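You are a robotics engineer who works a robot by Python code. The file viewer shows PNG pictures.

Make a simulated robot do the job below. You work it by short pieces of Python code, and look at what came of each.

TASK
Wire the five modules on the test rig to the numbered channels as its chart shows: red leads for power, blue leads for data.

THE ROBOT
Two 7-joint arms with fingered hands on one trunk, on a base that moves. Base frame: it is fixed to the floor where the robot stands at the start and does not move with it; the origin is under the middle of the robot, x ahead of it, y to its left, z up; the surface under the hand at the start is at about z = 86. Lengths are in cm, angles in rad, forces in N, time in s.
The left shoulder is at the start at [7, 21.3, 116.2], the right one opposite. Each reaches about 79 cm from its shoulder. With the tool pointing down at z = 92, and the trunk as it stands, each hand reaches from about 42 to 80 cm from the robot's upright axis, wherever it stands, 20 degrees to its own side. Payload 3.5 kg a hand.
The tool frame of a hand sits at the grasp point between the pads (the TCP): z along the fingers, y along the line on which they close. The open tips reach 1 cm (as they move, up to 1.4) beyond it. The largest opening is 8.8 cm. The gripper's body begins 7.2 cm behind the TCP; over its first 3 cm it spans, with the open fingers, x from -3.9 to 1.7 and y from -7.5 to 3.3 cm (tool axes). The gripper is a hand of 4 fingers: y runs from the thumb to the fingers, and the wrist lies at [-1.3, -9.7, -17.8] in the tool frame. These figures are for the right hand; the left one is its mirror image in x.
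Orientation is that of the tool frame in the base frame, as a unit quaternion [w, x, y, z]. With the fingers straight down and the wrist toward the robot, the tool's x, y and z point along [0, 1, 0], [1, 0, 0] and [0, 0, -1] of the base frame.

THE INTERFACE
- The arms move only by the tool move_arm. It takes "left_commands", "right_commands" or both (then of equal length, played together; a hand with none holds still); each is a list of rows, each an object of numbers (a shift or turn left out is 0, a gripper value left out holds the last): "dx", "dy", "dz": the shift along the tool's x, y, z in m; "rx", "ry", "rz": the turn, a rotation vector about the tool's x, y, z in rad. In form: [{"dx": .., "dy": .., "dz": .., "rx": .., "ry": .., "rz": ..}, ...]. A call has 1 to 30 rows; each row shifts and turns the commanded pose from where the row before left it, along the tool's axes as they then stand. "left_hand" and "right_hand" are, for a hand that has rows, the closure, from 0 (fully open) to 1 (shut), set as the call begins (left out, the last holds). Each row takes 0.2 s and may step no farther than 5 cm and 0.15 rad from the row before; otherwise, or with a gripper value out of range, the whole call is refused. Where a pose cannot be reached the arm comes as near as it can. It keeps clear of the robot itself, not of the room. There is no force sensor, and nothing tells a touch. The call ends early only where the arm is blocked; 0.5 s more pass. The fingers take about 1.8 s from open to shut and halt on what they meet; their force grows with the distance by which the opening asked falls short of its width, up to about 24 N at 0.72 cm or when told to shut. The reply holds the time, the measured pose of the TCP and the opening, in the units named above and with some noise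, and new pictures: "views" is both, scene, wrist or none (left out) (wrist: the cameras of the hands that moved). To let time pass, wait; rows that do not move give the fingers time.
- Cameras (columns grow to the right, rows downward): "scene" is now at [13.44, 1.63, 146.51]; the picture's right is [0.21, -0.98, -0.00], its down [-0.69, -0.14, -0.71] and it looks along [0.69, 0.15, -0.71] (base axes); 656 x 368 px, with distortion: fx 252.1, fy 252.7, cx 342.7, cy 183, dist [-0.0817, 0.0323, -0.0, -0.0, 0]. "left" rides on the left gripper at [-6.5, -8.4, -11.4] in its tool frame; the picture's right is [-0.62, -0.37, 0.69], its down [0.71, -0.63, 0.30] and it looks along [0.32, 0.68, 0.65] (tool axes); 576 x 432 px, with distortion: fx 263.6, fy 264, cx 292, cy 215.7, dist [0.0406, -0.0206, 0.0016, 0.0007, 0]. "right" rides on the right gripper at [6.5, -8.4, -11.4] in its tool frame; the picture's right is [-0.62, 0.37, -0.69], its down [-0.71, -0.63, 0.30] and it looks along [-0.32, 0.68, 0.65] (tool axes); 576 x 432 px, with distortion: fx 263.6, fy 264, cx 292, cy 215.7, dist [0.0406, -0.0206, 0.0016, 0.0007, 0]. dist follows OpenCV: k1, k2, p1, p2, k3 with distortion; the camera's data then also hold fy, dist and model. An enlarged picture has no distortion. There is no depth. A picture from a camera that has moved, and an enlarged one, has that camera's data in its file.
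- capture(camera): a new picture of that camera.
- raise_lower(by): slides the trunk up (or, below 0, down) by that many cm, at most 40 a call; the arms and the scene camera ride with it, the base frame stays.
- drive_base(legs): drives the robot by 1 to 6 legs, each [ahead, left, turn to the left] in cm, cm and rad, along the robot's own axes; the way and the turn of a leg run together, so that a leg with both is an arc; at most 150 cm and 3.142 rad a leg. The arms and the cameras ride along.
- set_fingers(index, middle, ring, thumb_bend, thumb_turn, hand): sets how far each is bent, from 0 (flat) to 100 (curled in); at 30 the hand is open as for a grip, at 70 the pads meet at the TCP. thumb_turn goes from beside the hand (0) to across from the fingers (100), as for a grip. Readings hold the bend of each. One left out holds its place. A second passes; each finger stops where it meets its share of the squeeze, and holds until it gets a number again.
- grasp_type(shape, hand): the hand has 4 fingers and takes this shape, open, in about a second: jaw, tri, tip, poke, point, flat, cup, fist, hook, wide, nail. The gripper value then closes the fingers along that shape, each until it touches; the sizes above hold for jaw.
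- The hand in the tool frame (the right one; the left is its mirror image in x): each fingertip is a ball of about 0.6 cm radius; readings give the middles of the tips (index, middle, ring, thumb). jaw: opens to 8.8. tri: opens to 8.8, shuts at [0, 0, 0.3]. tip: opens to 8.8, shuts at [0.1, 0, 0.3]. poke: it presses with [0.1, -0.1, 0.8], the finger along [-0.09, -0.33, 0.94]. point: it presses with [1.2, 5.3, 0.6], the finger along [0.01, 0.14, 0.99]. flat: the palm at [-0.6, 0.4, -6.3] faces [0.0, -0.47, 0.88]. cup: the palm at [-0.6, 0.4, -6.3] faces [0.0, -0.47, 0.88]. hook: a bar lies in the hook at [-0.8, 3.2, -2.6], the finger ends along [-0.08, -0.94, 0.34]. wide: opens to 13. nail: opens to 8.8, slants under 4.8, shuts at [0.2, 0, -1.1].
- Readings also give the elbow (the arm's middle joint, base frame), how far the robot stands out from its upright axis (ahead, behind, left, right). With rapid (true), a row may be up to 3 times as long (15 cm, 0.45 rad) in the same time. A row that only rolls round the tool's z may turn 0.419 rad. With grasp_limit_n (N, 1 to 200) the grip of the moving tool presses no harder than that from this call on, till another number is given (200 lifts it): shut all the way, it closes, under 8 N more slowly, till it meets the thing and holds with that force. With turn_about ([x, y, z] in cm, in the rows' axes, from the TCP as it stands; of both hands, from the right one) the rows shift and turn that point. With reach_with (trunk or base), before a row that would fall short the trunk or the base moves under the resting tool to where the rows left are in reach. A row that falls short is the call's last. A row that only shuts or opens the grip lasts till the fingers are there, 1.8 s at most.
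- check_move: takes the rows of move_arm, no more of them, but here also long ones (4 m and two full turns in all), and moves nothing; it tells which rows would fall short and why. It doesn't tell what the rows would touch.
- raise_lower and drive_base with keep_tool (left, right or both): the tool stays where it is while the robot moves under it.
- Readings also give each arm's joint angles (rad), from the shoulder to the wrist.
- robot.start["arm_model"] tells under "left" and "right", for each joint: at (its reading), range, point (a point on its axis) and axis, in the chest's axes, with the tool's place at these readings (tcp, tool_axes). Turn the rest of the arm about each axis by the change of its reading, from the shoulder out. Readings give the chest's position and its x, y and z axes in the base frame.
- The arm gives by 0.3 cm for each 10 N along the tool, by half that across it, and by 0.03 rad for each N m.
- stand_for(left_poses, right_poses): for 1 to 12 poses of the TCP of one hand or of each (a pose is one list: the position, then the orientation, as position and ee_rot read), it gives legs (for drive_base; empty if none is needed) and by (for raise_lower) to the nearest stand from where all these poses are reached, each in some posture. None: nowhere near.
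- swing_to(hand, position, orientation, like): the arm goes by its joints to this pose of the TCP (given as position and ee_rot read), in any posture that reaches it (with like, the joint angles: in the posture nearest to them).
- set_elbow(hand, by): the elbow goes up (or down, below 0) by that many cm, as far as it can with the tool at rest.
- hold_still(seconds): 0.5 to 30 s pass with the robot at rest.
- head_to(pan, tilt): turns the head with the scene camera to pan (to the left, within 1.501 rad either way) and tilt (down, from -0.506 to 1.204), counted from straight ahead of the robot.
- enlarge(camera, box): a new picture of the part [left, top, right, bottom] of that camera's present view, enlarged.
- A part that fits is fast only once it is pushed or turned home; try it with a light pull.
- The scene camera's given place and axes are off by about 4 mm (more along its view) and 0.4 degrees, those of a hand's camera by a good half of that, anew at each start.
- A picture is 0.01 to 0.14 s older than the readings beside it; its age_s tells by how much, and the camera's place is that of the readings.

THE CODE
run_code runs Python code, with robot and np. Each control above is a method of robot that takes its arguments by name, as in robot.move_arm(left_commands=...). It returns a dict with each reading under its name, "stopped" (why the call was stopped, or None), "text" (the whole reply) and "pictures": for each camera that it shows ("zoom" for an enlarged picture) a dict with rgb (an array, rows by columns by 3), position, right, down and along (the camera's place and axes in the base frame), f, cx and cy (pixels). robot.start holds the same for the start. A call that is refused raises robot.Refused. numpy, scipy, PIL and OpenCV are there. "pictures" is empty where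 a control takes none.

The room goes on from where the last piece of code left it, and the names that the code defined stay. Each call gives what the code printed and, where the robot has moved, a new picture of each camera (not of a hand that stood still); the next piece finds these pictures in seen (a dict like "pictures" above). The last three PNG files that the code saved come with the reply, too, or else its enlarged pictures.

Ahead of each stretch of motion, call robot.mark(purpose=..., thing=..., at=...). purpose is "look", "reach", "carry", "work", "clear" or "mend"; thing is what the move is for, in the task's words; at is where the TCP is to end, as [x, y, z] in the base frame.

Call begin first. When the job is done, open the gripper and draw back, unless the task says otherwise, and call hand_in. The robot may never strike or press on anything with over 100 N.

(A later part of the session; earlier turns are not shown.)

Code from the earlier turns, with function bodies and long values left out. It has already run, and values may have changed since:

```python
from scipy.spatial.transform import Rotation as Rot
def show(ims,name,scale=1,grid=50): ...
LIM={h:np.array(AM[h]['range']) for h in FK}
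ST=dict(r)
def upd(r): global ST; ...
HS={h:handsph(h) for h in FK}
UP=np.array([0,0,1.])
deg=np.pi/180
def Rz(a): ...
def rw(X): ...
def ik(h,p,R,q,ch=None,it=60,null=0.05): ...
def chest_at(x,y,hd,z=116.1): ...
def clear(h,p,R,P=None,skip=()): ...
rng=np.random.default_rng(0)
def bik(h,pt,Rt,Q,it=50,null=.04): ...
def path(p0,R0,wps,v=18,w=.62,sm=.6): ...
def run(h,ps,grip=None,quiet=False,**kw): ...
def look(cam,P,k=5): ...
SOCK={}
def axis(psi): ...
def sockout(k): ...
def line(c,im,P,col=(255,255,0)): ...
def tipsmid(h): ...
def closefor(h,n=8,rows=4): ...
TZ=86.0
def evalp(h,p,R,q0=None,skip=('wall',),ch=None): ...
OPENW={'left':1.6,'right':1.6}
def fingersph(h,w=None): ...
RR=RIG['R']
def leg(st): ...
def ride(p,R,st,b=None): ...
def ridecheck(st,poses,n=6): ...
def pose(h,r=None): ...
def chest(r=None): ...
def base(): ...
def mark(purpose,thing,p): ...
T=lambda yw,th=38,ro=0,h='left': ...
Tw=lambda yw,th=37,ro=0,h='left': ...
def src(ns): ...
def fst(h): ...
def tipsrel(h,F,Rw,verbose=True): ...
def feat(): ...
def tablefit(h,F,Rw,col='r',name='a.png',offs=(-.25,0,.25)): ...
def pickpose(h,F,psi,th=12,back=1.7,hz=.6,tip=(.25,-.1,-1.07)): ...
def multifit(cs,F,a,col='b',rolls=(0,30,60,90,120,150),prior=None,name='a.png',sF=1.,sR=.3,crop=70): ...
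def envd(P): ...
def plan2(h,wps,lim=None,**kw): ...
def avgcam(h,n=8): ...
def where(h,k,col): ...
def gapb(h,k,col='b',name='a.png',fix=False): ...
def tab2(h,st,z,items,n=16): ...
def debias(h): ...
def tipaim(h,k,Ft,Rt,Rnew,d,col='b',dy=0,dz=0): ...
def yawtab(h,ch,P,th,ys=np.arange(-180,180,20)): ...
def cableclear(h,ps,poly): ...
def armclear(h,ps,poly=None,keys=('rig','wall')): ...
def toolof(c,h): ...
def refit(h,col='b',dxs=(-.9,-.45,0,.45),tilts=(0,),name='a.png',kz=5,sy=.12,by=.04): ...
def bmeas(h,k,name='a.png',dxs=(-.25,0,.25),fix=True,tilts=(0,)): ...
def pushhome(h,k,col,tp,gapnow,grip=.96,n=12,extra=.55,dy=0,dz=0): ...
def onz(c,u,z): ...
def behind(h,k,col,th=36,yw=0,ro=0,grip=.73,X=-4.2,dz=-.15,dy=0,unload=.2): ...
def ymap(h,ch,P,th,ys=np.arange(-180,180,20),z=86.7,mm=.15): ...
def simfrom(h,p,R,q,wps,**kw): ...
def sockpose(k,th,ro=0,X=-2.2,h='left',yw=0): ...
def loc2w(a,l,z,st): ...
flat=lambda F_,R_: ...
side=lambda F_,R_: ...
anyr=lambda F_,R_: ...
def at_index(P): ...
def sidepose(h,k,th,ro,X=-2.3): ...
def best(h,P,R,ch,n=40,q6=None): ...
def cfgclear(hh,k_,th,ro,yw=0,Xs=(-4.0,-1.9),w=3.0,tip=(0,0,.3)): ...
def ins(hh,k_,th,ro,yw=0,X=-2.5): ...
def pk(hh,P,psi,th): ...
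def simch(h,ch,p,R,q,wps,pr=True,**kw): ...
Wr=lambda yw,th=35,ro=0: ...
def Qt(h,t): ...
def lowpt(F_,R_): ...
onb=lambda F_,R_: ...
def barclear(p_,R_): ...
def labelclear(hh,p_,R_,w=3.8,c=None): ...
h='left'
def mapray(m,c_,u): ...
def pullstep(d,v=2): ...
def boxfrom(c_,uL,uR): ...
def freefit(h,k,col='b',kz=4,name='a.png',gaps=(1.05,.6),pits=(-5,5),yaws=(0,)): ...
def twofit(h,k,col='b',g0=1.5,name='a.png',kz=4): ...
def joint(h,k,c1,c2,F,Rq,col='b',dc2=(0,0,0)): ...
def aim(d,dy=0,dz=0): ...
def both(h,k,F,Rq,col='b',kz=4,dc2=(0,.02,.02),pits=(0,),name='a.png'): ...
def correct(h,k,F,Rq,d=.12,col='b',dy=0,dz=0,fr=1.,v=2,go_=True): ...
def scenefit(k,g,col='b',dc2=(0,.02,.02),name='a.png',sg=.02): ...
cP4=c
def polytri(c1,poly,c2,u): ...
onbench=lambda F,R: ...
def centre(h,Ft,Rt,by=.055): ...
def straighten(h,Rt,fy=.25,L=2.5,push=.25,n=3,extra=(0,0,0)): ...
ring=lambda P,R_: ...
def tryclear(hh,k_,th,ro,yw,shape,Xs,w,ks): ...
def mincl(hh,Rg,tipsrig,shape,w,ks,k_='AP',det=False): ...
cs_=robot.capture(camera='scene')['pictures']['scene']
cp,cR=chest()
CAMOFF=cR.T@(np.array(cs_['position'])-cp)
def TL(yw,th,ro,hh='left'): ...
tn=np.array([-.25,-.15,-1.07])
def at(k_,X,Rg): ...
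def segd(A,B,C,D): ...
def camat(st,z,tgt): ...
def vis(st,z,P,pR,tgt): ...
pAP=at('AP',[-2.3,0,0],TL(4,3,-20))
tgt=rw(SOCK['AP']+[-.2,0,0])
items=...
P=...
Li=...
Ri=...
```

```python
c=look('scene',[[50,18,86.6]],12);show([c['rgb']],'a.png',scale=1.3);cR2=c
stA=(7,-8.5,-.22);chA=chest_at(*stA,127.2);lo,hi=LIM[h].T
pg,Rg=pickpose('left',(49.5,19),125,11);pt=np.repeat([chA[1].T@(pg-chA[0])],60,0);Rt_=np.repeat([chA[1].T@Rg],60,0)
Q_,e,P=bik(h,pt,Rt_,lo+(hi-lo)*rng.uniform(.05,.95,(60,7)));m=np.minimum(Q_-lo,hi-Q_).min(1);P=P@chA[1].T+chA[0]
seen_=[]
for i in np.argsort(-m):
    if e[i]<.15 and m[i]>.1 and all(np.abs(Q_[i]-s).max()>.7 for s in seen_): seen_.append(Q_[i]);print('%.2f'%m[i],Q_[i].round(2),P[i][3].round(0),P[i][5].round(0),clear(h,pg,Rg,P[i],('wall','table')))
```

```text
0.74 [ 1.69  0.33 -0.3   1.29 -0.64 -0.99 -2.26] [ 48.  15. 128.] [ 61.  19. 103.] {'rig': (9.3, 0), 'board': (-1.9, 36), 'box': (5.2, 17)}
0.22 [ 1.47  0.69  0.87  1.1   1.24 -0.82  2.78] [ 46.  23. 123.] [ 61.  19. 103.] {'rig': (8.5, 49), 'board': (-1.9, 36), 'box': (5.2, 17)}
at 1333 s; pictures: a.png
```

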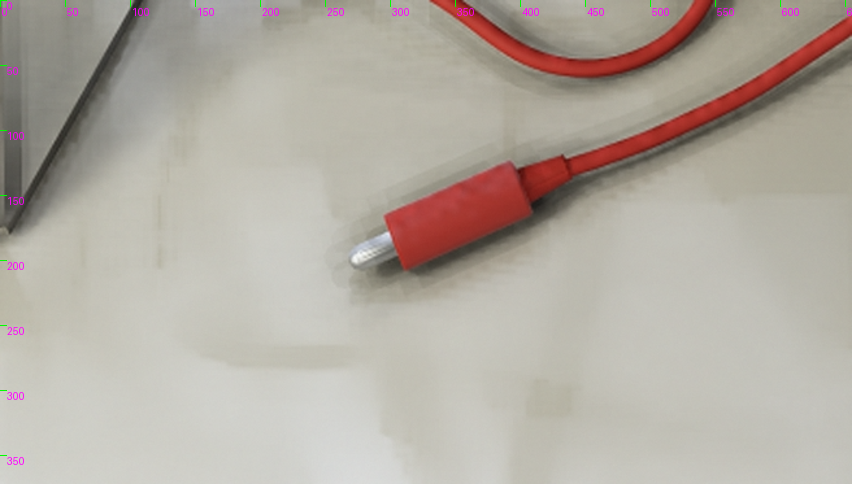

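```python
F0=onz(cR2,(304,186),TZ+.65);B0=onz(cR2,(402,145),TZ+.65)
FR2,RR2=multifit([cR2],F0,F0-B0,col='r',prior=onbench,name=None);psi2=np.arctan2(RR2[1,0],RR2[0,0])/deg
mid2=FR2-RR2[:,0]*1.5;Rg=Tw(psi2-180,3,0,h);pg=np.array([mid2[0],mid2[1],TZ+.6])-Rg@tn;OPENW[h]=2.1
print(pg,evalp(h,pg,Rg))
for P_,ps_ in (((40,-18),-140),((44,-22),-125),((46,-26),-120),((48,-26),-110)):
    it={'set':(np.array([*P_,85.6]),Tw(ps_+180,3,0,h))};e,mg,cl,qq=evalp(h,*it['set'],q0=[1.9,0,0,1.6,.6,-.3,2]);print(P_,ps_,'now: err %.2f margin %.2f'%(e,mg),qq.round(2))
    for st in (stA,(4,-8,-.3),(6,-9,-.35)): tab2(h,st,127.2,{'repick':pickpose(h,P_,ps_,11),'up':(np.array([P_[0]+2,P_[1]+8,105.]),Tw(ps_,11,0,h)),'high':(np.array([45,0,116.]),Tw(-110,11,0,h)),'high2':(np.array([47,15,115.]),Tw(-70,11,0,h))})
```

```text
75 [49.91 18.69 86.65] yaw 122 pitch -0 roll -0
[50.723 17.658 85.518] (np.float64(8.91506396385933e-05), 0.66443639442342, {'rig': (19.5, 42), 'board': (5.3, 32), 'table': (-0.1, 40), 'box': (7.6, 36)}, array([ 1.918,  0.66 , -0.23 ,  1.849,  0.215,  0.619,  0.465]))
(40, -18) -140 now: err 0.00 margin 0.13 [ 1.54 -0.27  0.22  0.88  0.87 -1.2   2.41]
left (7, -8.5, -0.22) 127.2 repick(0.50) up(-1.00) high(-1.00) high2(-1.00)
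left (4, -8, -0.3) 127.2 repick(0.52) up(0.05) high(-1.00) high2(-1.00)
left (6, -9, -0.35) 127.2 repick(0.42) up(-1.00) high(-1.00) high2(-1.00)
(44, -22) -125 now: err 4.00 margin 0.01 [ 1.24 -0.22 -0.05  0.2   0.12 -1.7   2.99]
left (7, -8.5, -0.22) 127.2 repick(0.65) up(0.16) high(-1.00) high2(-1.00)
left (4, -8, -0.3) 127.2 repick(0.68) up(0.20) high(-1.00) high2(-1.00)
left (6, -9, -0.35) 127.2 repick(0.56) up(0.06) high(-1.00) high2(-1.00)
(46, -26) -120 now: err 11.05 margin 0.01 [ 1.2  -0.25  0.01  0.04  0.08 -1.79  2.99]
left (7, -8.5, -0.22) 127.2 repick(0.70) up(0.31) high(-1.00) high2(-1.00)
left (4, -8, -0.3) 127.2 repick(0.73) up(0.35) high(-1.00) high2(-1.00)
left (6, -9, -0.35) 127.2 repick(0.71) up(0.21) high(-1.00) high2(-1.00)
(48, -26) -110 now: err 14.77 margin 0.01 [ 1.22 -0.21  0.12  0.04  0.09 -1.77  2.99]
left (7, -8.5, -0.22) 127.2 repick(0.53) up(0.37) high(-1.00) high2(-1.00)
left (4, -8, -0.3) 127.2 repick(0.74) up(0.41) high(-1.00) high2(-1.00)
left (6, -9, -0.35) 127.2 repick(0.74) up(0.26) high(-1.00) high2(-1.00)
at 1333 s; pictures: none, as the robot has not moved
```

```python
q0=evalp(h,pg,Rg)[3]
def W_(x,y,z,yw,th=3,ro=0,v=None): return (np.array([x,y,z],float),Tw(yw,th,ro,h))+(() if v is None else (v,))
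for thh,yw in ((3,0),(3,25),(-15,0),(20,0),(20,30),(3,50)):
    print(thh,yw)
    wps=[W_(50,17,89,-55),W_(42,9,91,-30),W_(38,-3,93,yw*.5),W_(36,-4,106,yw,thh),W_(33.5,0,115,yw,thh),W_(35,14,113,yw,thh),W_(35,21,100,20),W_(36,22,90,25),W_(39,14,87.5,50),W_(42,5,85.6,80)]
    simfrom(h,pg,Rg,q0,wps,v=30,w=1.2);
```

```text
3 0
0.65/3 0.56/3 0.44/3 0.36/3 0.38/3 0.39/4 0.36/4 0.34/4 0.29/3 0.19/3 0.09/3 0.01/3! 0.01/3! 0.01/3 0.11/3 0.24/3 0.40/3 0.56/3 0.60/4 0.58/4 0.50/6 0.44/6 0.45/6 [ 1.66  0.59  0.49  1.34  0.96 -0.83  2.56] {'rig': 19.6, 'board': 5.5, 'table': 0.0, 'wall': 38.5, 'box': 3.3}
3 25
0.65/3 0.57/3 0.44/3 0.36/3 0.38/3 0.41/4 0.39/4 0.37/4 0.34/4 0.31/4 0.28/4 0.25/3 0.17/3 0.14/3 0.12/3 0.15/3 0.25/3 0.40/3 0.57/3 0.59/4 0.57/4 0.51/6 0.45/6 0.45/6 [ 1.66  0.6   0.49  1.34  0.97 -0.83  2.55] {'rig': 19.6, 'board': 5.5, 'table': 0.0, 'wall': 38.0, 'box': 3.3}
-15 0
0.65/3 0.56/3 0.44/3 0.36/3 0.38/3 0.39/4 0.38/4 0.36/4 0.33/4 0.31/4 0.27/0 0.20/0 0.18/3 0.15/3 0.16/3 0.25/3 0.40/3 0.56/3 0.61/4 0.59/4 0.50/6 0.44/6 0.44/6 [ 1.66  0.59  0.48  1.34  0.95 -0.83  2.56] {'rig': 19.6, 'board': 5.5, 'table': 0.0, 'wall': 38.1, 'box': 3.3}
20 0
0.65/3 0.56/3 0.44/3 0.36/3 0.38/3 0.38/4 0.35/4 0.28/3 0.14/3 0.02/3 0.01/3! 0.01/3! 0.01/3! 0.01/3! 0.06/3 0.23/3 0.40/3 0.56/3 0.60/4 0.58/4 0.51/6 0.44/6 0.45/6 [ 1.66  0.6   0.49  1.34  0.96 -0.83  2.56] {'rig': 19.6, 'board': 5.5, 'table': 0.0, 'wall': 38.7, 'box': 3.3}
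20 30
0.65/3 0.56/3 0.44/3 0.36/3 0.39/3 0.41/4 0.39/4 0.35/4 0.30/4 0.26/4 0.24/4 0.17/3 0.07/3 0.01/3 0.03/3 0.11/3 0.24/3 0.39/3 0.56/3 0.57/4 0.56/4 0.52/6 0.45/6 0.45/6 [ 1.66  0.6   0.5   1.34  0.97 -0.82  2.55] {'rig': 19.6, 'board': 5.5, 'table': 0.0, 'wall': 36.8, 'box': 3.3}
3 50
0.65/3 0.56/3 0.43/3 0.36/3 0.40/3 0.41/4 0.40/4 0.39/4 0.35/4 0.31/4 0.27/4 0.23/4 0.22/4 0.20/0 0.22/0 0.19/3 0.23/3 0.36/3 0.53/3 0.60/4 0.58/4 0.51/6 0.44/6 0.45/6 [ 1.66  0.59  0.49  1.34  0.96 -0.83  2.56] {'rig': 19.7, 'board': 5.5, 'table': 0.0, 'wall': 38.4, 'box': 3.3}
at 1333 s; pictures: none, as the robot has not moved
```

```python
ps=plan2(h,[(pg+[0,0,7],Rg),(pg+[0,0,2.6],Rg,9)],v=14)
mark('reach','red lead from channel 3 (free end)',pg)
if plan2.ok:
    run(h,ps,grip=.775);fst(h);FR2,RR2=tablefit(h,FR2,RR2,'r')
```

```text
sim rows 10 err 0.00 margin 0.41 q [ 1.97  0.51 -0.38  1.92  0.11  0.59  0.56] elbow [ 39.   8. 135.] {'rig': (17.0, 42, 0), 'board': (5.3, 46, 6), 'table': (2.5, 40, 9), 'wall': (59.9, 53, 8), 'box': (8.9, 36, 9)} 
check: every row is in reach 
t 1335.3 left [50.78 17.63 88.21] err [ 0.06 -0.03  0.09] [ 0.2 -0.1  0.1] open 2.02 q [ 2.02  0.61 -0.32  1.92  0.18  0.6   0.47] chest z 127.33
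 open 2.02 tips [[-0.14, 1.62, -1.11], [-0.08, -1.7, -1.13]] dist 3.32 bend [71.0, 93.0, 95.0, 50.0, 100.0] t 1335.3
 fit 82 [49.83 18.89 86.65] yaw 116.2 pitch 0.1 roll -0.0
 tips vs plug [[-1.65, -1.75, 2.68], [-1.57, 1.57, 2.7]] mid [-1.61 -0.09  2.69]
at 1335 s; pictures: scene, left, a.png
```

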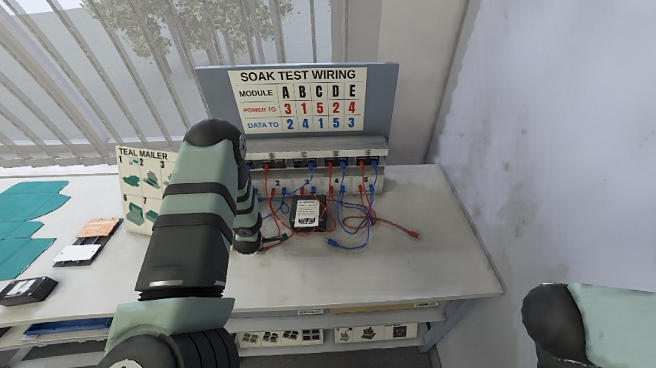

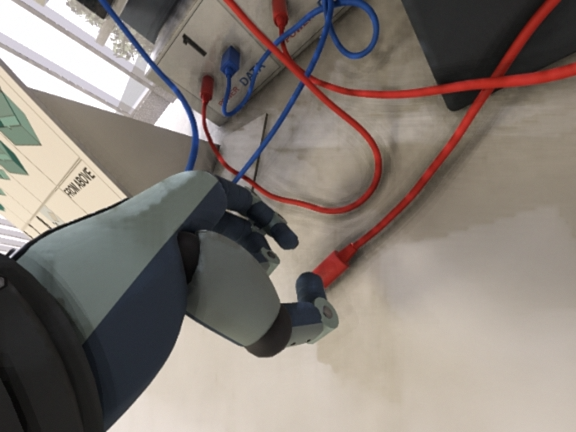

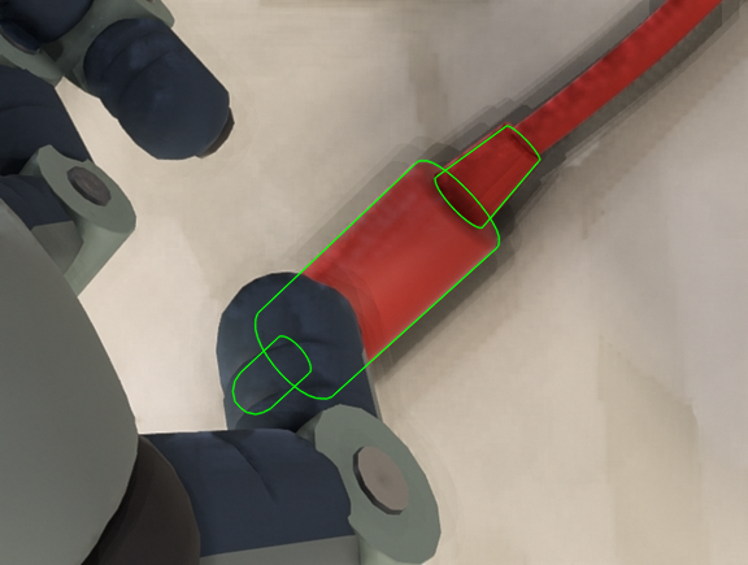

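```python
p,R=pose(h);a_=RR2[:,0].copy();a_[2]=0;a_/=np.linalg.norm(a_);y_=np.cross(UP,a_)
m=tipsmid(h);tgt=FR2-a_*1.85-y_*.03;tgt[2]=TZ+.6;pg=p+tgt-m
run(h,path(p,R,[(pg,R)],v=4,sm=.4)+[(pg,R)]);o=tipsrel(h,FR2,RR2)
zz=(np.array(ST[h+'_fingertips'])[[0,3]]@pose(h)[1].T+pose(h)[0])[:,2]-TZ;print(zz)
if zz.mean()<.75 and abs(o.mean(0)[1])<.35:
    closefor(h,8,5);fst(h)
c=look(h,[tipsmid(h)],4);show([c['rgb']],'a.png',scale=1.3,grid=0)
```

```text
t 1336.8 left [50.79 17.3  85.49] err [-0.05 -0.09  0.01] [-0.1  0.1  0. ] open 2.04 q [ 1.91  0.62 -0.26  1.86  0.18  0.62  0.5 ] chest z 127.33
 tips vs plug [[-1.94, -1.6, -0.04], [-1.87, 1.72, -0.02]] mid [-1.9   0.06 -0.03]
[0.603 0.626]
t 1338.8 open 0.79 [-0.3   0.96 -1.1  -0.16 -1.21 -1.23]
 open 0.79 tips [[-0.3, 0.96, -1.1], [-0.16, -1.21, -1.23]] dist 2.18 bend [74.0, 100.0, 100.0, 50.0, 100.0] t 1338.8
at 1339 s; pictures: scene, left, a.png
```

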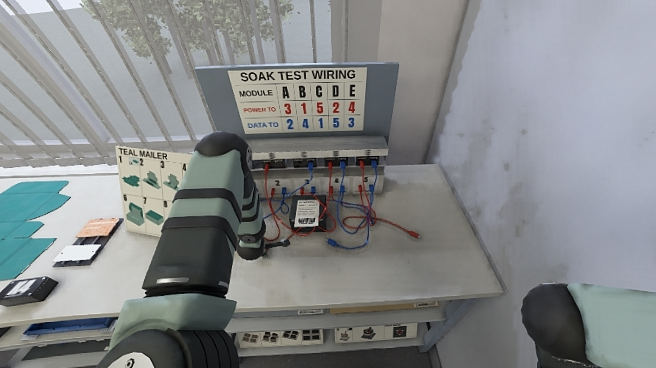

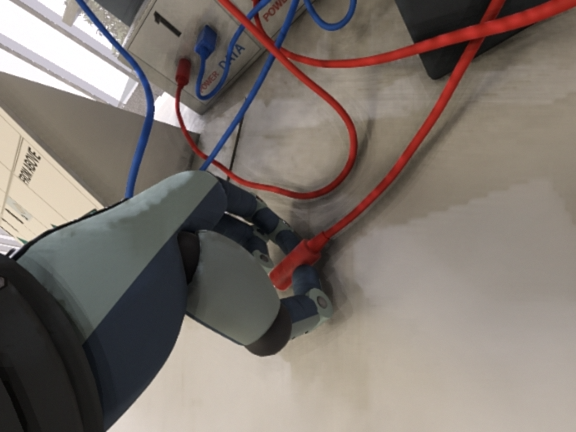

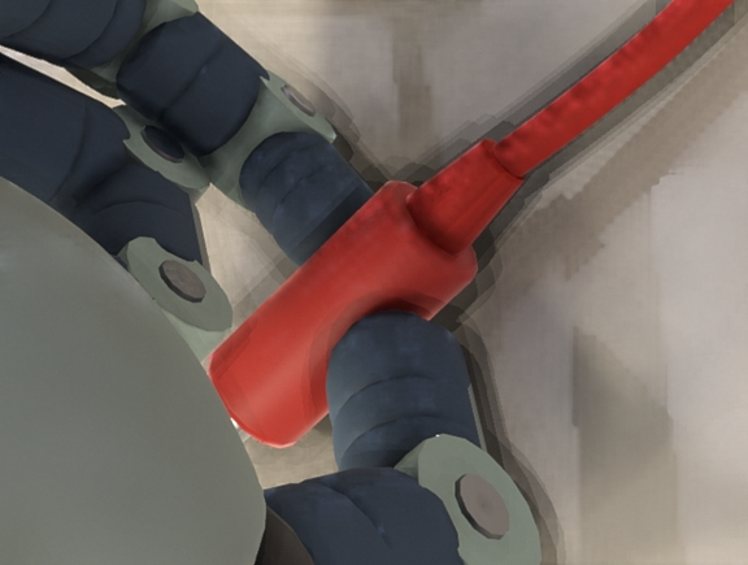

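```python
OPENW[h]=1.4
ps=plan2(h,[W_(49.8,16.5,88,-55,v=6),W_(42.5,9,89,-28),W_(38,-4,91,12),W_(36.5,-6,99,25)],v=11,lim=dict(table=-.6))
mark('carry','red lead from channel 3: unwind it from the black box',ps[-1][0])
if plan2.ok: run(h,ps,grasp_limit_n=9);fst(h)
c=look('scene',[[56,1,91]],4);show([c['rgb']],'a.png',scale=1.8,grid=0)
```

```text
sim rows 21 err 0.00 margin 0.38 q [ 2.11  0.13  0.55  1.89  1.07 -0.73  2.31] elbow [ 35.  -4. 140.] {'rig': (19.8, 42, 0), 'board': (5.6, 32, 0), 'table': (0.0, 40, 0), 'wall': (35.9, 49, 19), 'box': (7.6, 36, 0)} 
check: every row is in reach 
t 1343.6 left [36.46 -6.08 98.98] err [-0.04 -0.08 -0.02] [-0.1  0.1  0. ] open 0.78 q [ 2.06  0.2   0.64  1.88  1.21 -0.69  2.27] chest z 127.26
 open 0.78 tips [[-0.29, 0.85, -1.1], [-0.16, -1.21, -1.23]] dist 2.07 bend [74.0, 100.0, 100.0, 50.0, 100.0] t 1343.6
at 1344 s; pictures: scene, left, a.png
```

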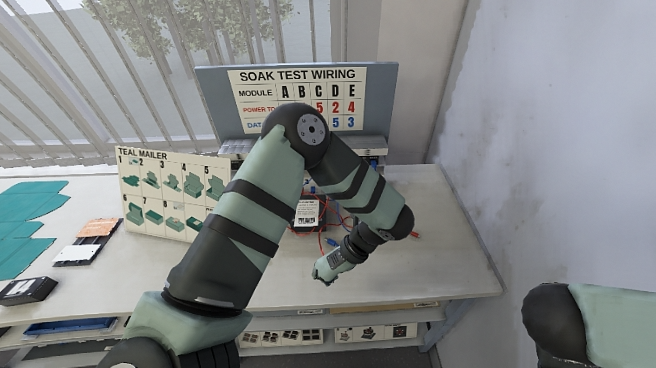

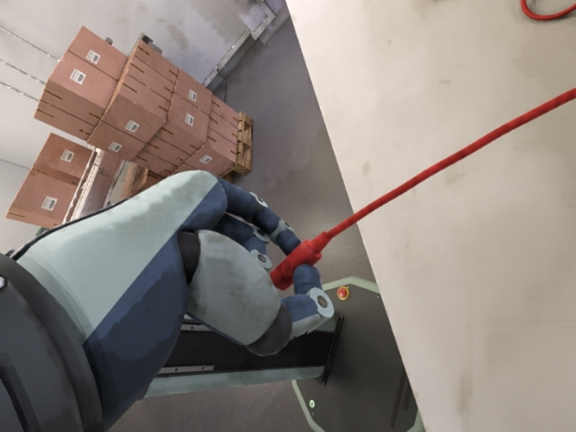

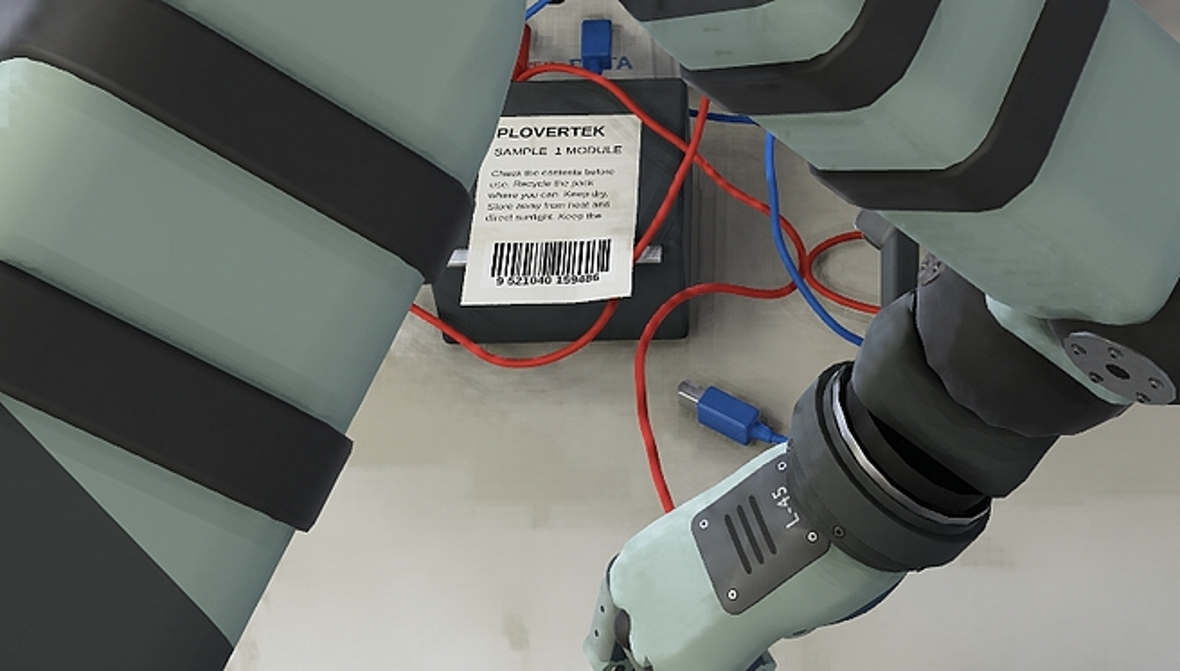

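```python
ps=plan2(h,[W_(35.3,-6.5,107,35,0),W_(34.3,-5,114,42,-5)],v=9)
if plan2.ok: run(h,ps);fst(h)
c=look('scene',[[56,1,95]],3);show([c['rgb']],'a.png',scale=1.8,grid=0)
```

```text
sim rows 12 err 0.00 margin 0.30 q [ 2.55  0.25  0.49  1.95  1.13 -1.23  2.26] elbow [ 29.   3. 150.] {'rig': (29.0, 36, 0), 'board': (35.2, 42, 0), 'table': (13.5, 40, 0), 'wall': (35.6, 49, 0), 'box': (20.0, 43, 0)} 
check: every row is in reach 
t 1347.0 left [ 34.29  -4.85 114.12] err [-0.01  0.15  0.12] [0.1 0.2 0.2] open 0.78 q [ 2.54  0.28  0.52  1.96  1.17 -1.21  2.24] chest z 127.36
 open 0.78 tips [[-0.29, 0.85, -1.1], [-0.16, -1.21, -1.23]] dist 2.07 bend [74.0, 100.0, 100.0, 50.0, 100.0] t 1347.0
at 1348 s; pictures: scene, left, a.png
```

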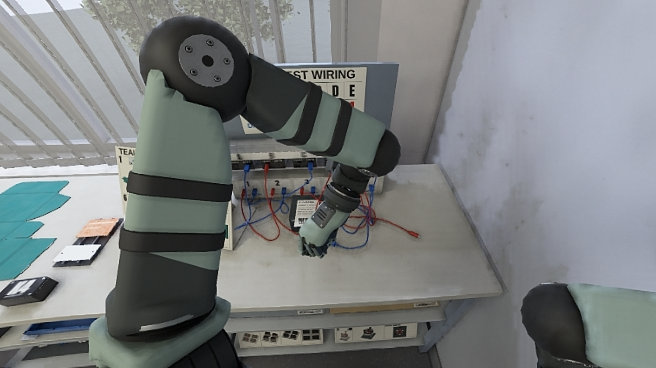

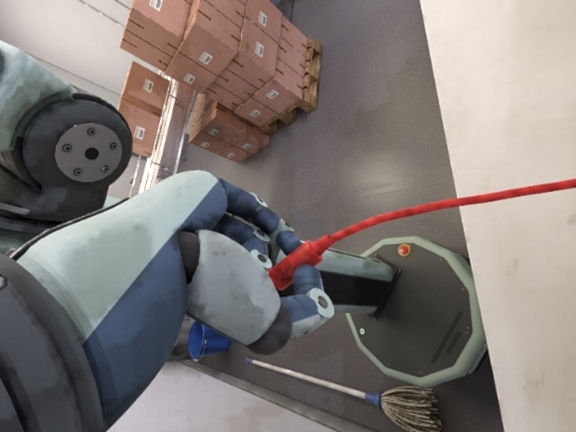

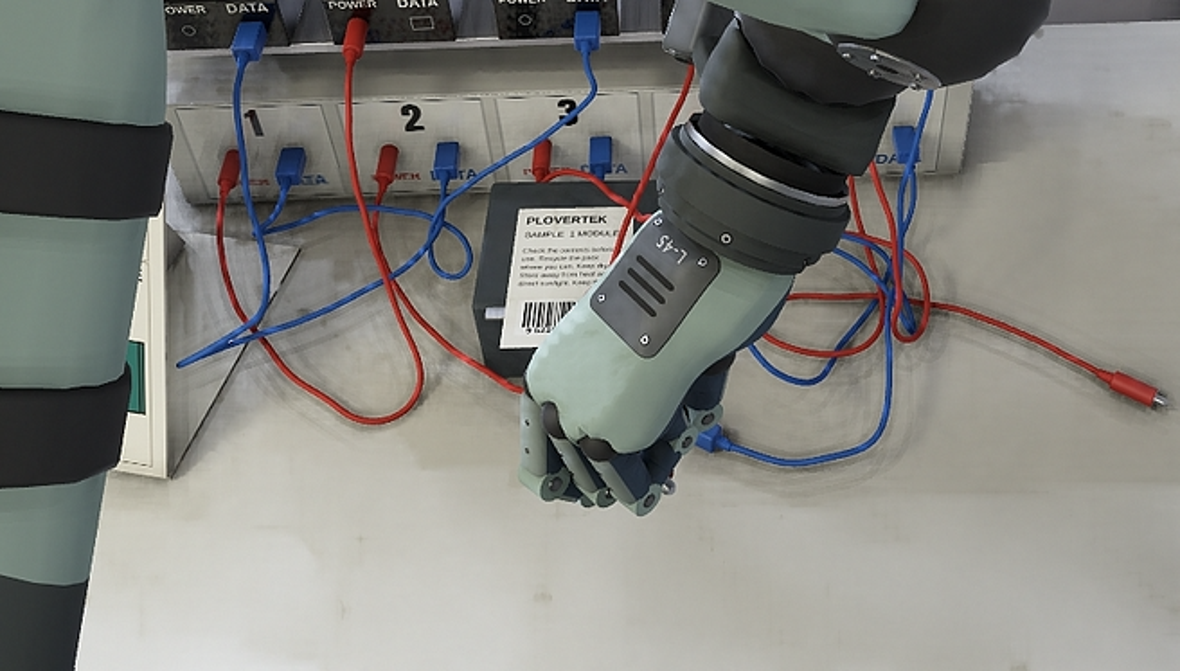

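```python
ps=plan2(h,[W_(33,0,116,45,-5),W_(33,10,116,42,-5),W_(34,19,114,35,-3)],v=9)
if plan2.ok: run(h,ps);fst(h)
c=look('scene',[[56,5,95]],3);show([c['rgb']],'a.png',scale=1.8,grid=0)
```

```text
sim rows 17 err 0.00 margin 0.07 q [ 2.86  0.21 -0.41  2.27  0.84 -0.82  1.69] elbow [ 23.   8. 154.] {'rig': (31.5, 36, 15), 'board': (22.3, 36, 15), 'table': (28.4, 40, 15), 'wall': (40.2, 49, 0), 'box': (29.2, 44, 0)} 
check: every row is in reach 
t 1355.1 left [ 33.94  19.03 113.81] err [-0.06  0.03 -0.19] [ 0.1 -0.2 -0.3] open 0.75 q [ 2.93  0.4  -0.27  2.27  1.11 -0.78  1.66] chest z 127.41
 open 0.75 tips [[-0.29, 0.85, -1.1], [-0.34, -1.21, -1.14]] dist 2.06 bend [74.0, 100.0, 100.0, 50.0, 100.0] t 1355.1
at 1355 s; pictures: scene, left, a.png
```

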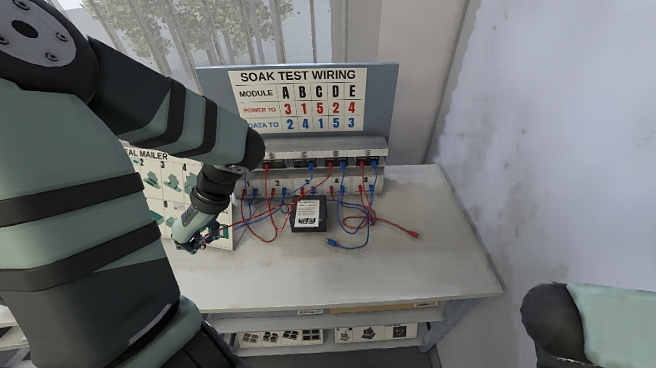

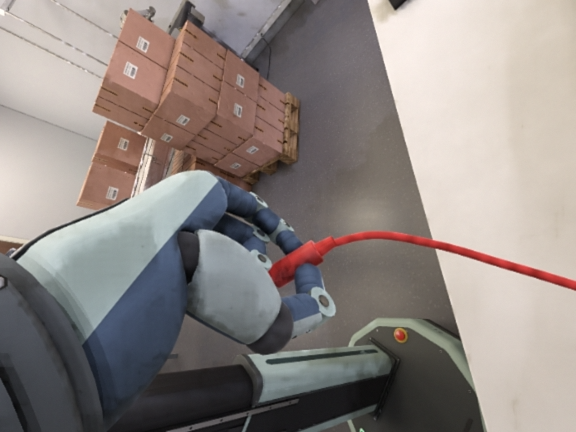

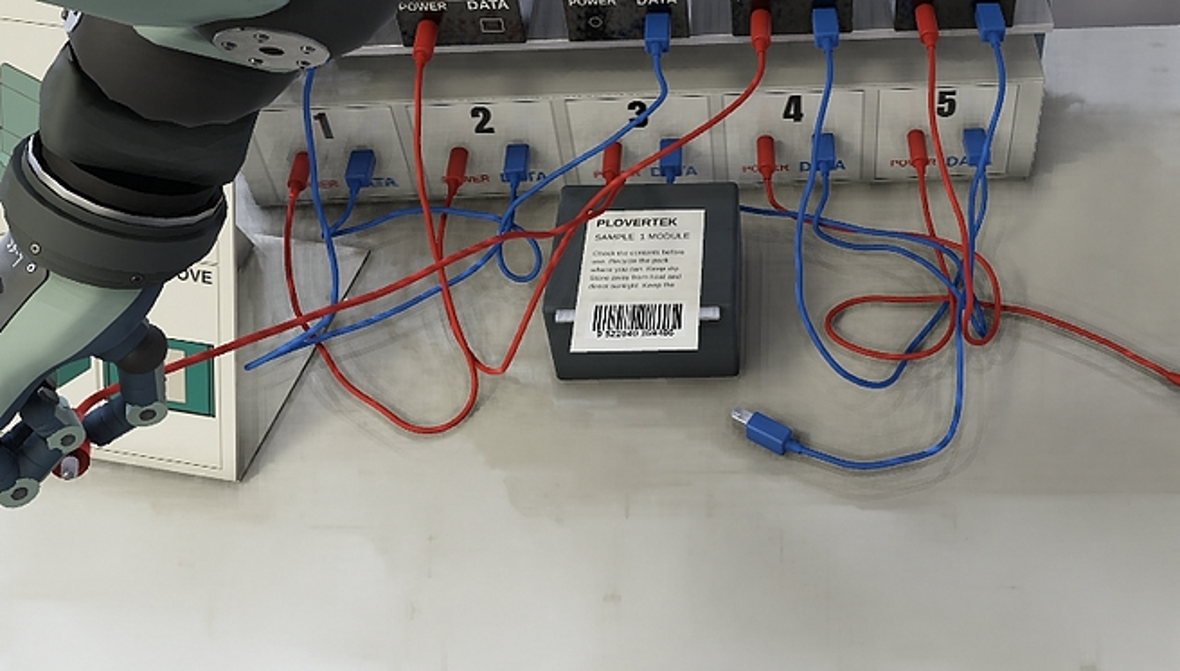

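```python
p,R=pose(h);Rd=Tw(27,0,0,h);pd=np.array([38.5,19.3,TZ+.72])-Rd@tn
ps=plan2(h,[W_(32.5,21,104,25,-2),W_(34,21.5,94,25,0),(pd+[-.8,.4,2.2],Rd),(pd,Rd,3)],v=12,lim=dict(table=-.3))
mark('carry','red lead from channel 3: lay its plug down left of the box',pd)
if plan2.ok: run(h,ps+[ps[-1]]);fst(h)
c=look('scene',[[52,12,90]],3);c1=look(h,[tipsmid(h)],4);show([c['rgb'],c1['rgb']],'a.png',scale=1.5,grid=0)
```

```text
sim rows 19 err 0.00 margin 0.07 q [ 1.85  0.52 -0.07  1.85  0.66 -0.24  1.97] elbow [ 40.   8. 132.] {'rig': (23.7, 36, 17), 'board': (11.3, 36, 18), 'table': (0.1, 40, 17), 'wall': (58.5, 51, 15), 'box': (7.9, 36, 17)} 
check: every row is in reach 
t 1359.5 left [38.17 19.37 85.75] err [-0.04  0.05  0.1 ] [-0.1  0.2 -0.3] open 0.75 q [ 1.86  0.64  0.04  1.84  0.81 -0.2   1.9 ] chest z 127.44
 open 0.75 tips [[-0.29, 0.85, -1.1], [-0.18, -1.25, -1.17]] dist 2.10 bend [74.0, 100.0, 100.0, 50.0, 100.0] t 1359.5
at 1360 s; pictures: scene, left, a.png
```

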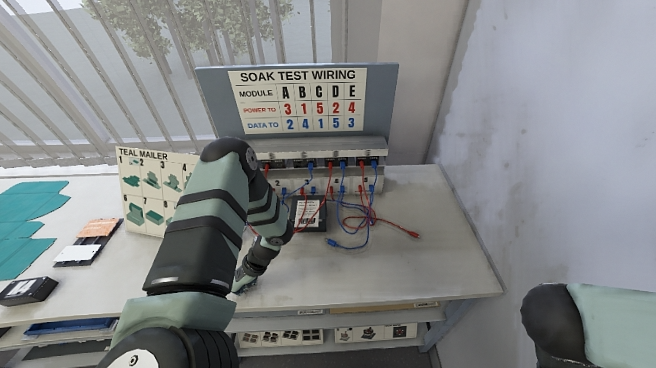

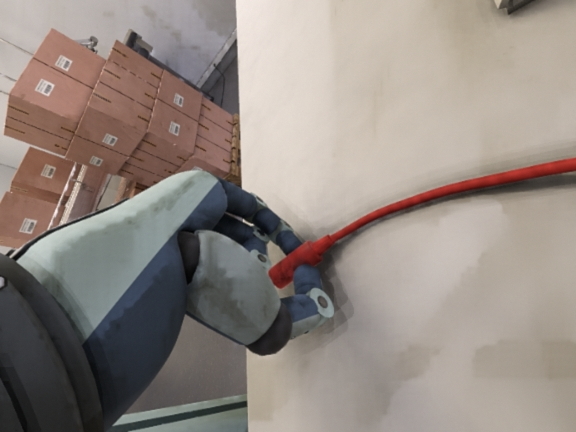

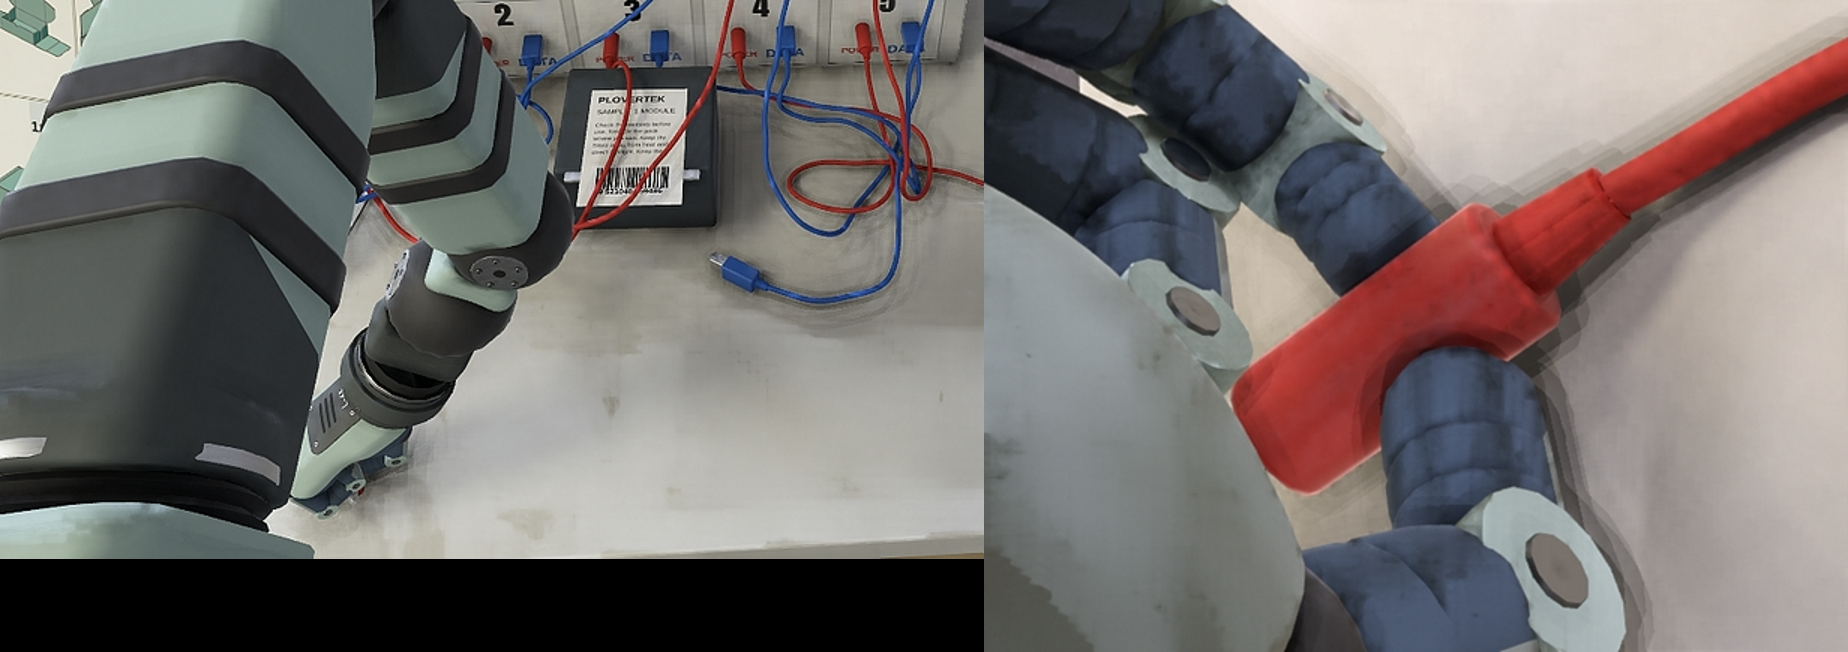

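```python
mark('clear','red lead from channel 3',pose(h)[0]+[0,0,14])
upd(robot.move_arm(left_commands=[{}]*3,left_hand=.78));fst(h)
c1=look(h,[tipsmid(h)],3);show([c1['rgb']],'a.png',scale=1.3,grid=0)
```

```text
open 1.93 tips [[-0.2, 1.62, -1.01], [-0.22, -1.58, -1.18]] dist 3.20 bend [71.0, 93.0, 96.0, 50.0, 100.0] t 1361.4
at 1361 s; pictures: scene, left, a.png
```

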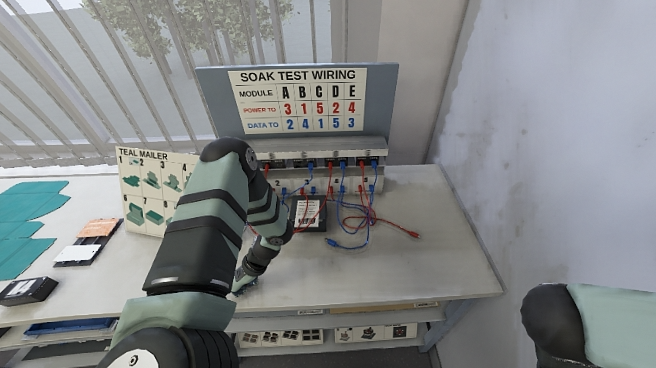

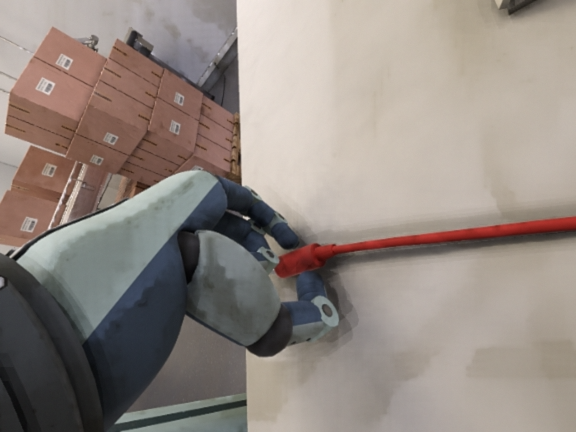

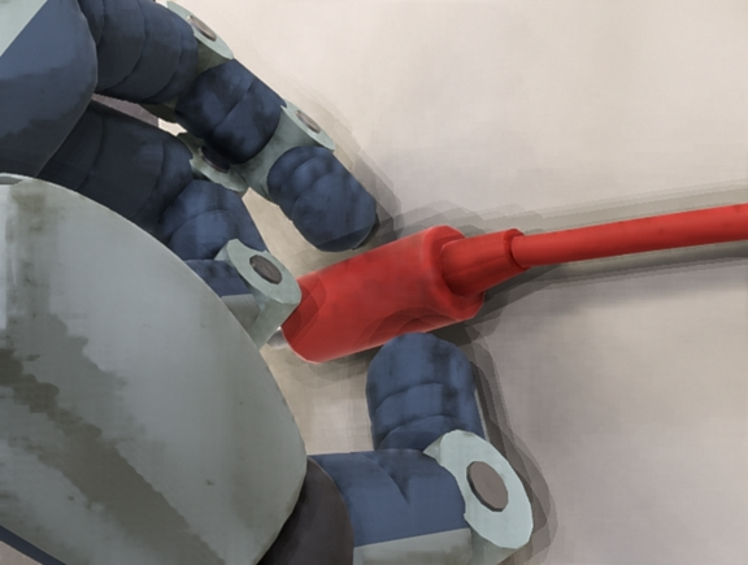

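```python
p,R=pose(h);OPENW[h]=2.0;pkL=(np.array([39,16,106.]),Tw(18,4,0,h))
ps=plan2(h,[(p+[0,0,2.5],R,4),pkL],v=14)
if plan2.ok: run(h,ps)
c=look('scene',[[50,10,90]],2.5);show([c['rgb']],'a.png',scale=1.8,grid=0)
Ri={'P4':pk('right',(55.2,-3.7),63,32),'lift':(np.array([62,-6,104.]),Tw(45,30,40,'right')),'BD':ins('right','BD',30,90,0,-2.1),'BD3':ins('right','BD',30,90,0,-3.5),'BDb':ins('right','BD',37,20,0,-3.3),'BDb4':ins('right','BD',37,35,0,-3.3),'BDb3':ins('right','BD',37,20,8,-3.3)}
for st in [(8,-4,.35),(8,-2,.3),(8,0,.3),(8,-4,.45),(6,0,.4),(8,3,.25)]: tab2('right',st,127.2,Ri,n=24)
```

```text
sim rows 13 err 0.00 margin 0.24 q [ 2.59  0.37 -0.13  2.27  0.92 -0.42  1.82] elbow [ 30.   8. 149.] {'rig': (23.6, 36, 0), 'board': (11.3, 36, 0), 'table': (0.2, 40, 0), 'wall': (55.3, 49, 11), 'box': (8.0, 36, 0)} 
check: every row is in reach 
t 1364.3 left [ 38.98  15.8  106.19] err [-0.02 -0.2   0.19] [-0.2 -0.1  0.4] open 1.94 q [ 2.61  0.48 -0.04  2.28  1.07 -0.39  1.8 ] chest z 127.34
right (8, -4, 0.35) 127.2 P4(0.45) lift(0.51) BD(0.99) BD3(1.01) BDb(0.23) BDb4(0.27) BDb3(0.26)
right (8, -2, 0.3) 127.2 P4(0.45) lift(0.54) BD(0.96) BD3(0.99) BDb(0.23) BDb4(0.28) BDb3(0.27)
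right (8, 0, 0.3) 127.2 P4(0.41) lift(0.53) BD(1.02) BD3(1.05) BDb(0.18) BDb4(0.33) BDb3(0.22)
right (8, -4, 0.45) 127.2 P4(0.38) lift(0.44) BD(1.03) BD3(0.97) BDb(0.15) BDb4(0.37) BDb3(0.24)
right (6, 0, 0.4) 127.2 P4(0.40) lift(0.53) BD(1.10) BD3(1.04) BDb(0.20) BDb4(0.41) BDb3(0.29)
right (8, 3, 0.25) 127.2 P4(0.41) lift(0.55) BD(1.02) BD3(1.05) BDb(0.17) BDb4(0.35) BDb3(0.22)
at 1364 s; pictures: scene, left, a.png
```

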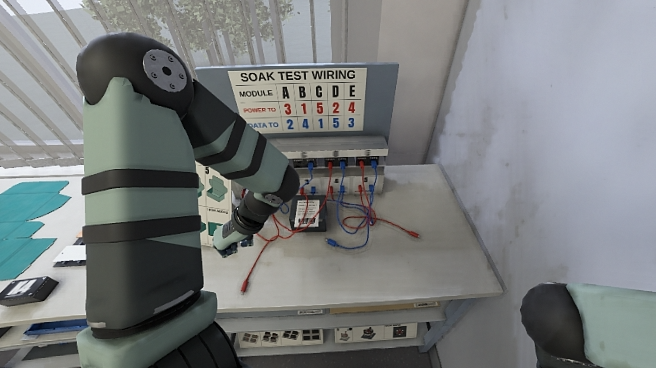

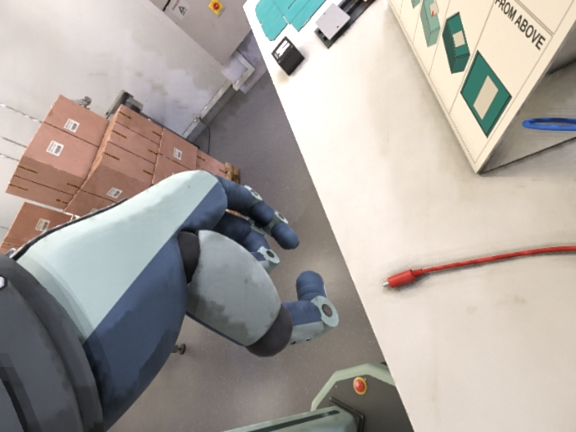

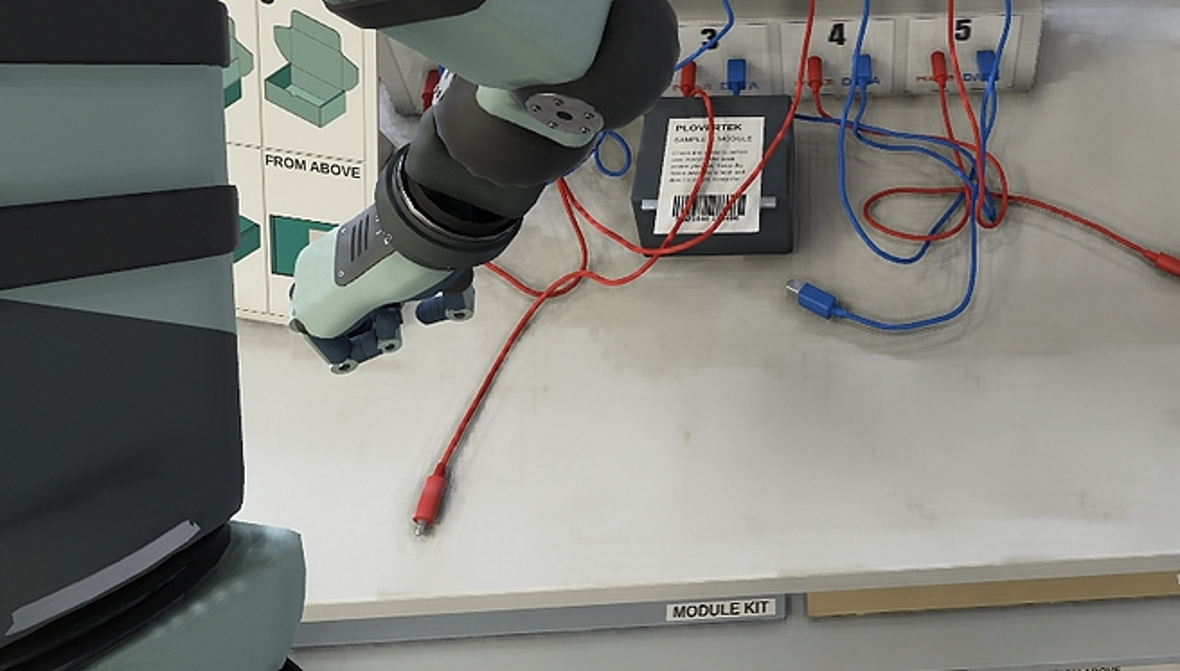

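```python
hh='right';OPENW[hh]=2.4
for stB in [(6,-1,.36),(4,-2,.42)]:
    chB=chest_at(*stB,127.2);pr_,Rr_=ride(*pose(hh),stB);qr=np.array(ST[hh+'_joint angles']);print(stB,pr_.round(1))
    pP,RP_4=pk(hh,(55.2,-3.7),63,32)
    ps,q=simch(hh,chB,pr_,Rr_,qr,[(pP+[-3,-3,9],Tw(55,28,0,hh)),(pP,RP_4)],v=30,w=1.2)
    ps,q=simch(hh,chB,pP,RP_4,q,[(pP+[1,-2,8],RP_4),(np.array([61,-6,104.]),Tw(50,30,30,hh)),(np.array([65,5,105.]),Tw(25,30,70,hh)),ins(hh,'BD',30,90,0,-5),ins(hh,'BD',30,90,0,-2.1)],v=30,w=1.2)
    ps,q=simch(hh,chB,*ins(hh,'BD',30,90,0,-2.1),q,[ins(hh,'BD',35,90,0,-4.1),ins(hh,'BD',37,20,0,-4.1),ins(hh,'BD',37,20,0,-3.2)],v=30,w=1.2)
    ridecheck(stB,{'left':pose('left'),'right':pose('right')},n=9)
print(leg(stB))
```

```text
(6, -1, 0.36) [ 40.1 -10.1 109. ]
0.20/3 0.17/3 0.10/3 0.03/3 0.01/3! 0.04/3 0.17/3 0.34/3 0.42/3 0.44/3 [1.71 0.06 0.19 2.08 0.67 1.12 1.4 ] {'rig': 19.7, 'board': 27.2, 'table': 0.7, 'wall': 37.0, 'box': 4.3}
0.42/3 0.34/3 0.24/3 0.25/3 0.36/3 0.49/3 0.58/0 0.66/0 0.78/3 0.88/3 0.87/1 0.84/1 0.84/1 [ 1.79  0.44  0.59  1.35 -0.18 -0.08  1.97] {'rig': 1.8, 'board': 14.7, 'table': 1.1, 'wall': 28.7, 'box': 4.4}
0.85/1 0.84/1 0.76/1 0.62/1 0.47/1 0.29/1 0.12/1 0.04/1 0.02/1 [ 1.8  -0.38  0.38  0.77  1.06 -0.47  1.79] {'rig': 2.1, 'board': 5.8, 'table': 12.6, 'wall': 31.5, 'box': 5.5}
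left ends [ 16.5  49.3 106.2] [-54.5  49.3  20.1] {'rig': (27.2, 36, np.float64(0.0)), 'board': (17.1, 36, np.float64(0.2)), 'table': (20.6, 40, np.float64(0.0)), 'wall': (54.9, 49, np.float64(0.0)), 'box': (20.7, 44, np.float64(0.0))}
right ends [ 40.1 -10.1 109. ] [-37.1 -12.2  22.9] {'rig': (27.1, 36, np.float64(1.0)), 'board': (27.5, 36, np.float64(1.0)), 'table': (23.1, 43, np.float64(0.8)), 'wall': (13.0, 53, np.float64(0.0)), 'box': (22.7, 43, np.float64(1.0))}
(4, -2, 0.42) [ 38.6  -9.  109. ]
0.20/3 0.17/3 0.11/3 0.05/3 0.02/3 0.07/3 0.21/3 0.36/3 0.45/3 0.46/3 [1.73 0.13 0.16 2.05 0.57 1.1  1.31] {'rig': 19.7, 'board': 27.2, 'table': 0.7, 'wall': 37.6, 'box': 4.3}
0.44/3 0.36/3 0.27/3 0.29/3 0.40/3 0.53/0 0.58/0 0.67/0 0.79/0 0.93/3 0.92/1 0.89/1 0.89/1 [ 1.77  0.49  0.58  1.29 -0.18 -0.12  1.98] {'rig': 1.8, 'board': 14.7, 'table': 1.1, 'wall': 28.8, 'box': 4.4}
0.90/1 0.89/1 0.81/1 0.67/1 0.51/1 0.34/1 0.16/1 0.07/1 0.06/1 [ 1.76 -0.34  0.27  0.68  1.02 -0.55  1.78] {'rig': 2.1, 'board': 5.8, 'table': 12.6, 'wall': 31.8, 'box': 5.5}
left ends [ 11.5  48.8 106.2] [-59.6  49.3  20.1] {'rig': (27.2, 36, np.float64(0.0)), 'board': (17.8, 36, np.float64(0.2)), 'table': (20.6, 40, np.float64(0.0)), 'wall': (54.9, 49, np.float64(0.0)), 'box': (20.7, 44, np.float64(0.0))}
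right ends [ 38.6  -9.  109. ] [-38.5 -11.   22.9] {'rig': (29.0, 36, np.float64(1.0)), 'board': (27.4, 36, np.float64(1.0)), 'table': (23.1, 43, np.float64(0.8)), 'wall': (13.0, 53, np.float64(0.0)), 'box': (23.6, 43, np.float64(1.0))}
[10.331935666674804, 7.295413602127704, 0.9299999999999999]
at 1364 s; pictures: none, as the robot has not moved
```

```python
stB=(4,-2,.48);h='right';k='BD'
mark('reach','blue lead from channel 4 (free end)',pP)
r=upd(robot.drive_base(legs=[leg(stB)]));print(base(),r['stopped'])
r=upd(robot.head_to(pan=float(np.arctan2(4-base()[1],66-base()[0])-base()[2]),tilt=.8));print(ST['head pan, tilt'],pose(h)[0],ST['chest position'])
c=look('scene',[[68,4,95]],2.2);im=np.ascontiguousarray(c['rgb']).copy()
for k_ in SOCK: line(c,im,sockout(k_))
show([im],'a.png',scale=2.2,grid=0)
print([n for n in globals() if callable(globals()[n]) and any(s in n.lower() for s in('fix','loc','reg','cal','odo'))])
```

```text
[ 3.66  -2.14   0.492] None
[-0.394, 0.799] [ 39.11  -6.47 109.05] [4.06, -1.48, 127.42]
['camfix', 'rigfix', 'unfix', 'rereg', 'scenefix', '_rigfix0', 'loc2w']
at 1369 s; pictures: scene, right, left, a.png
```

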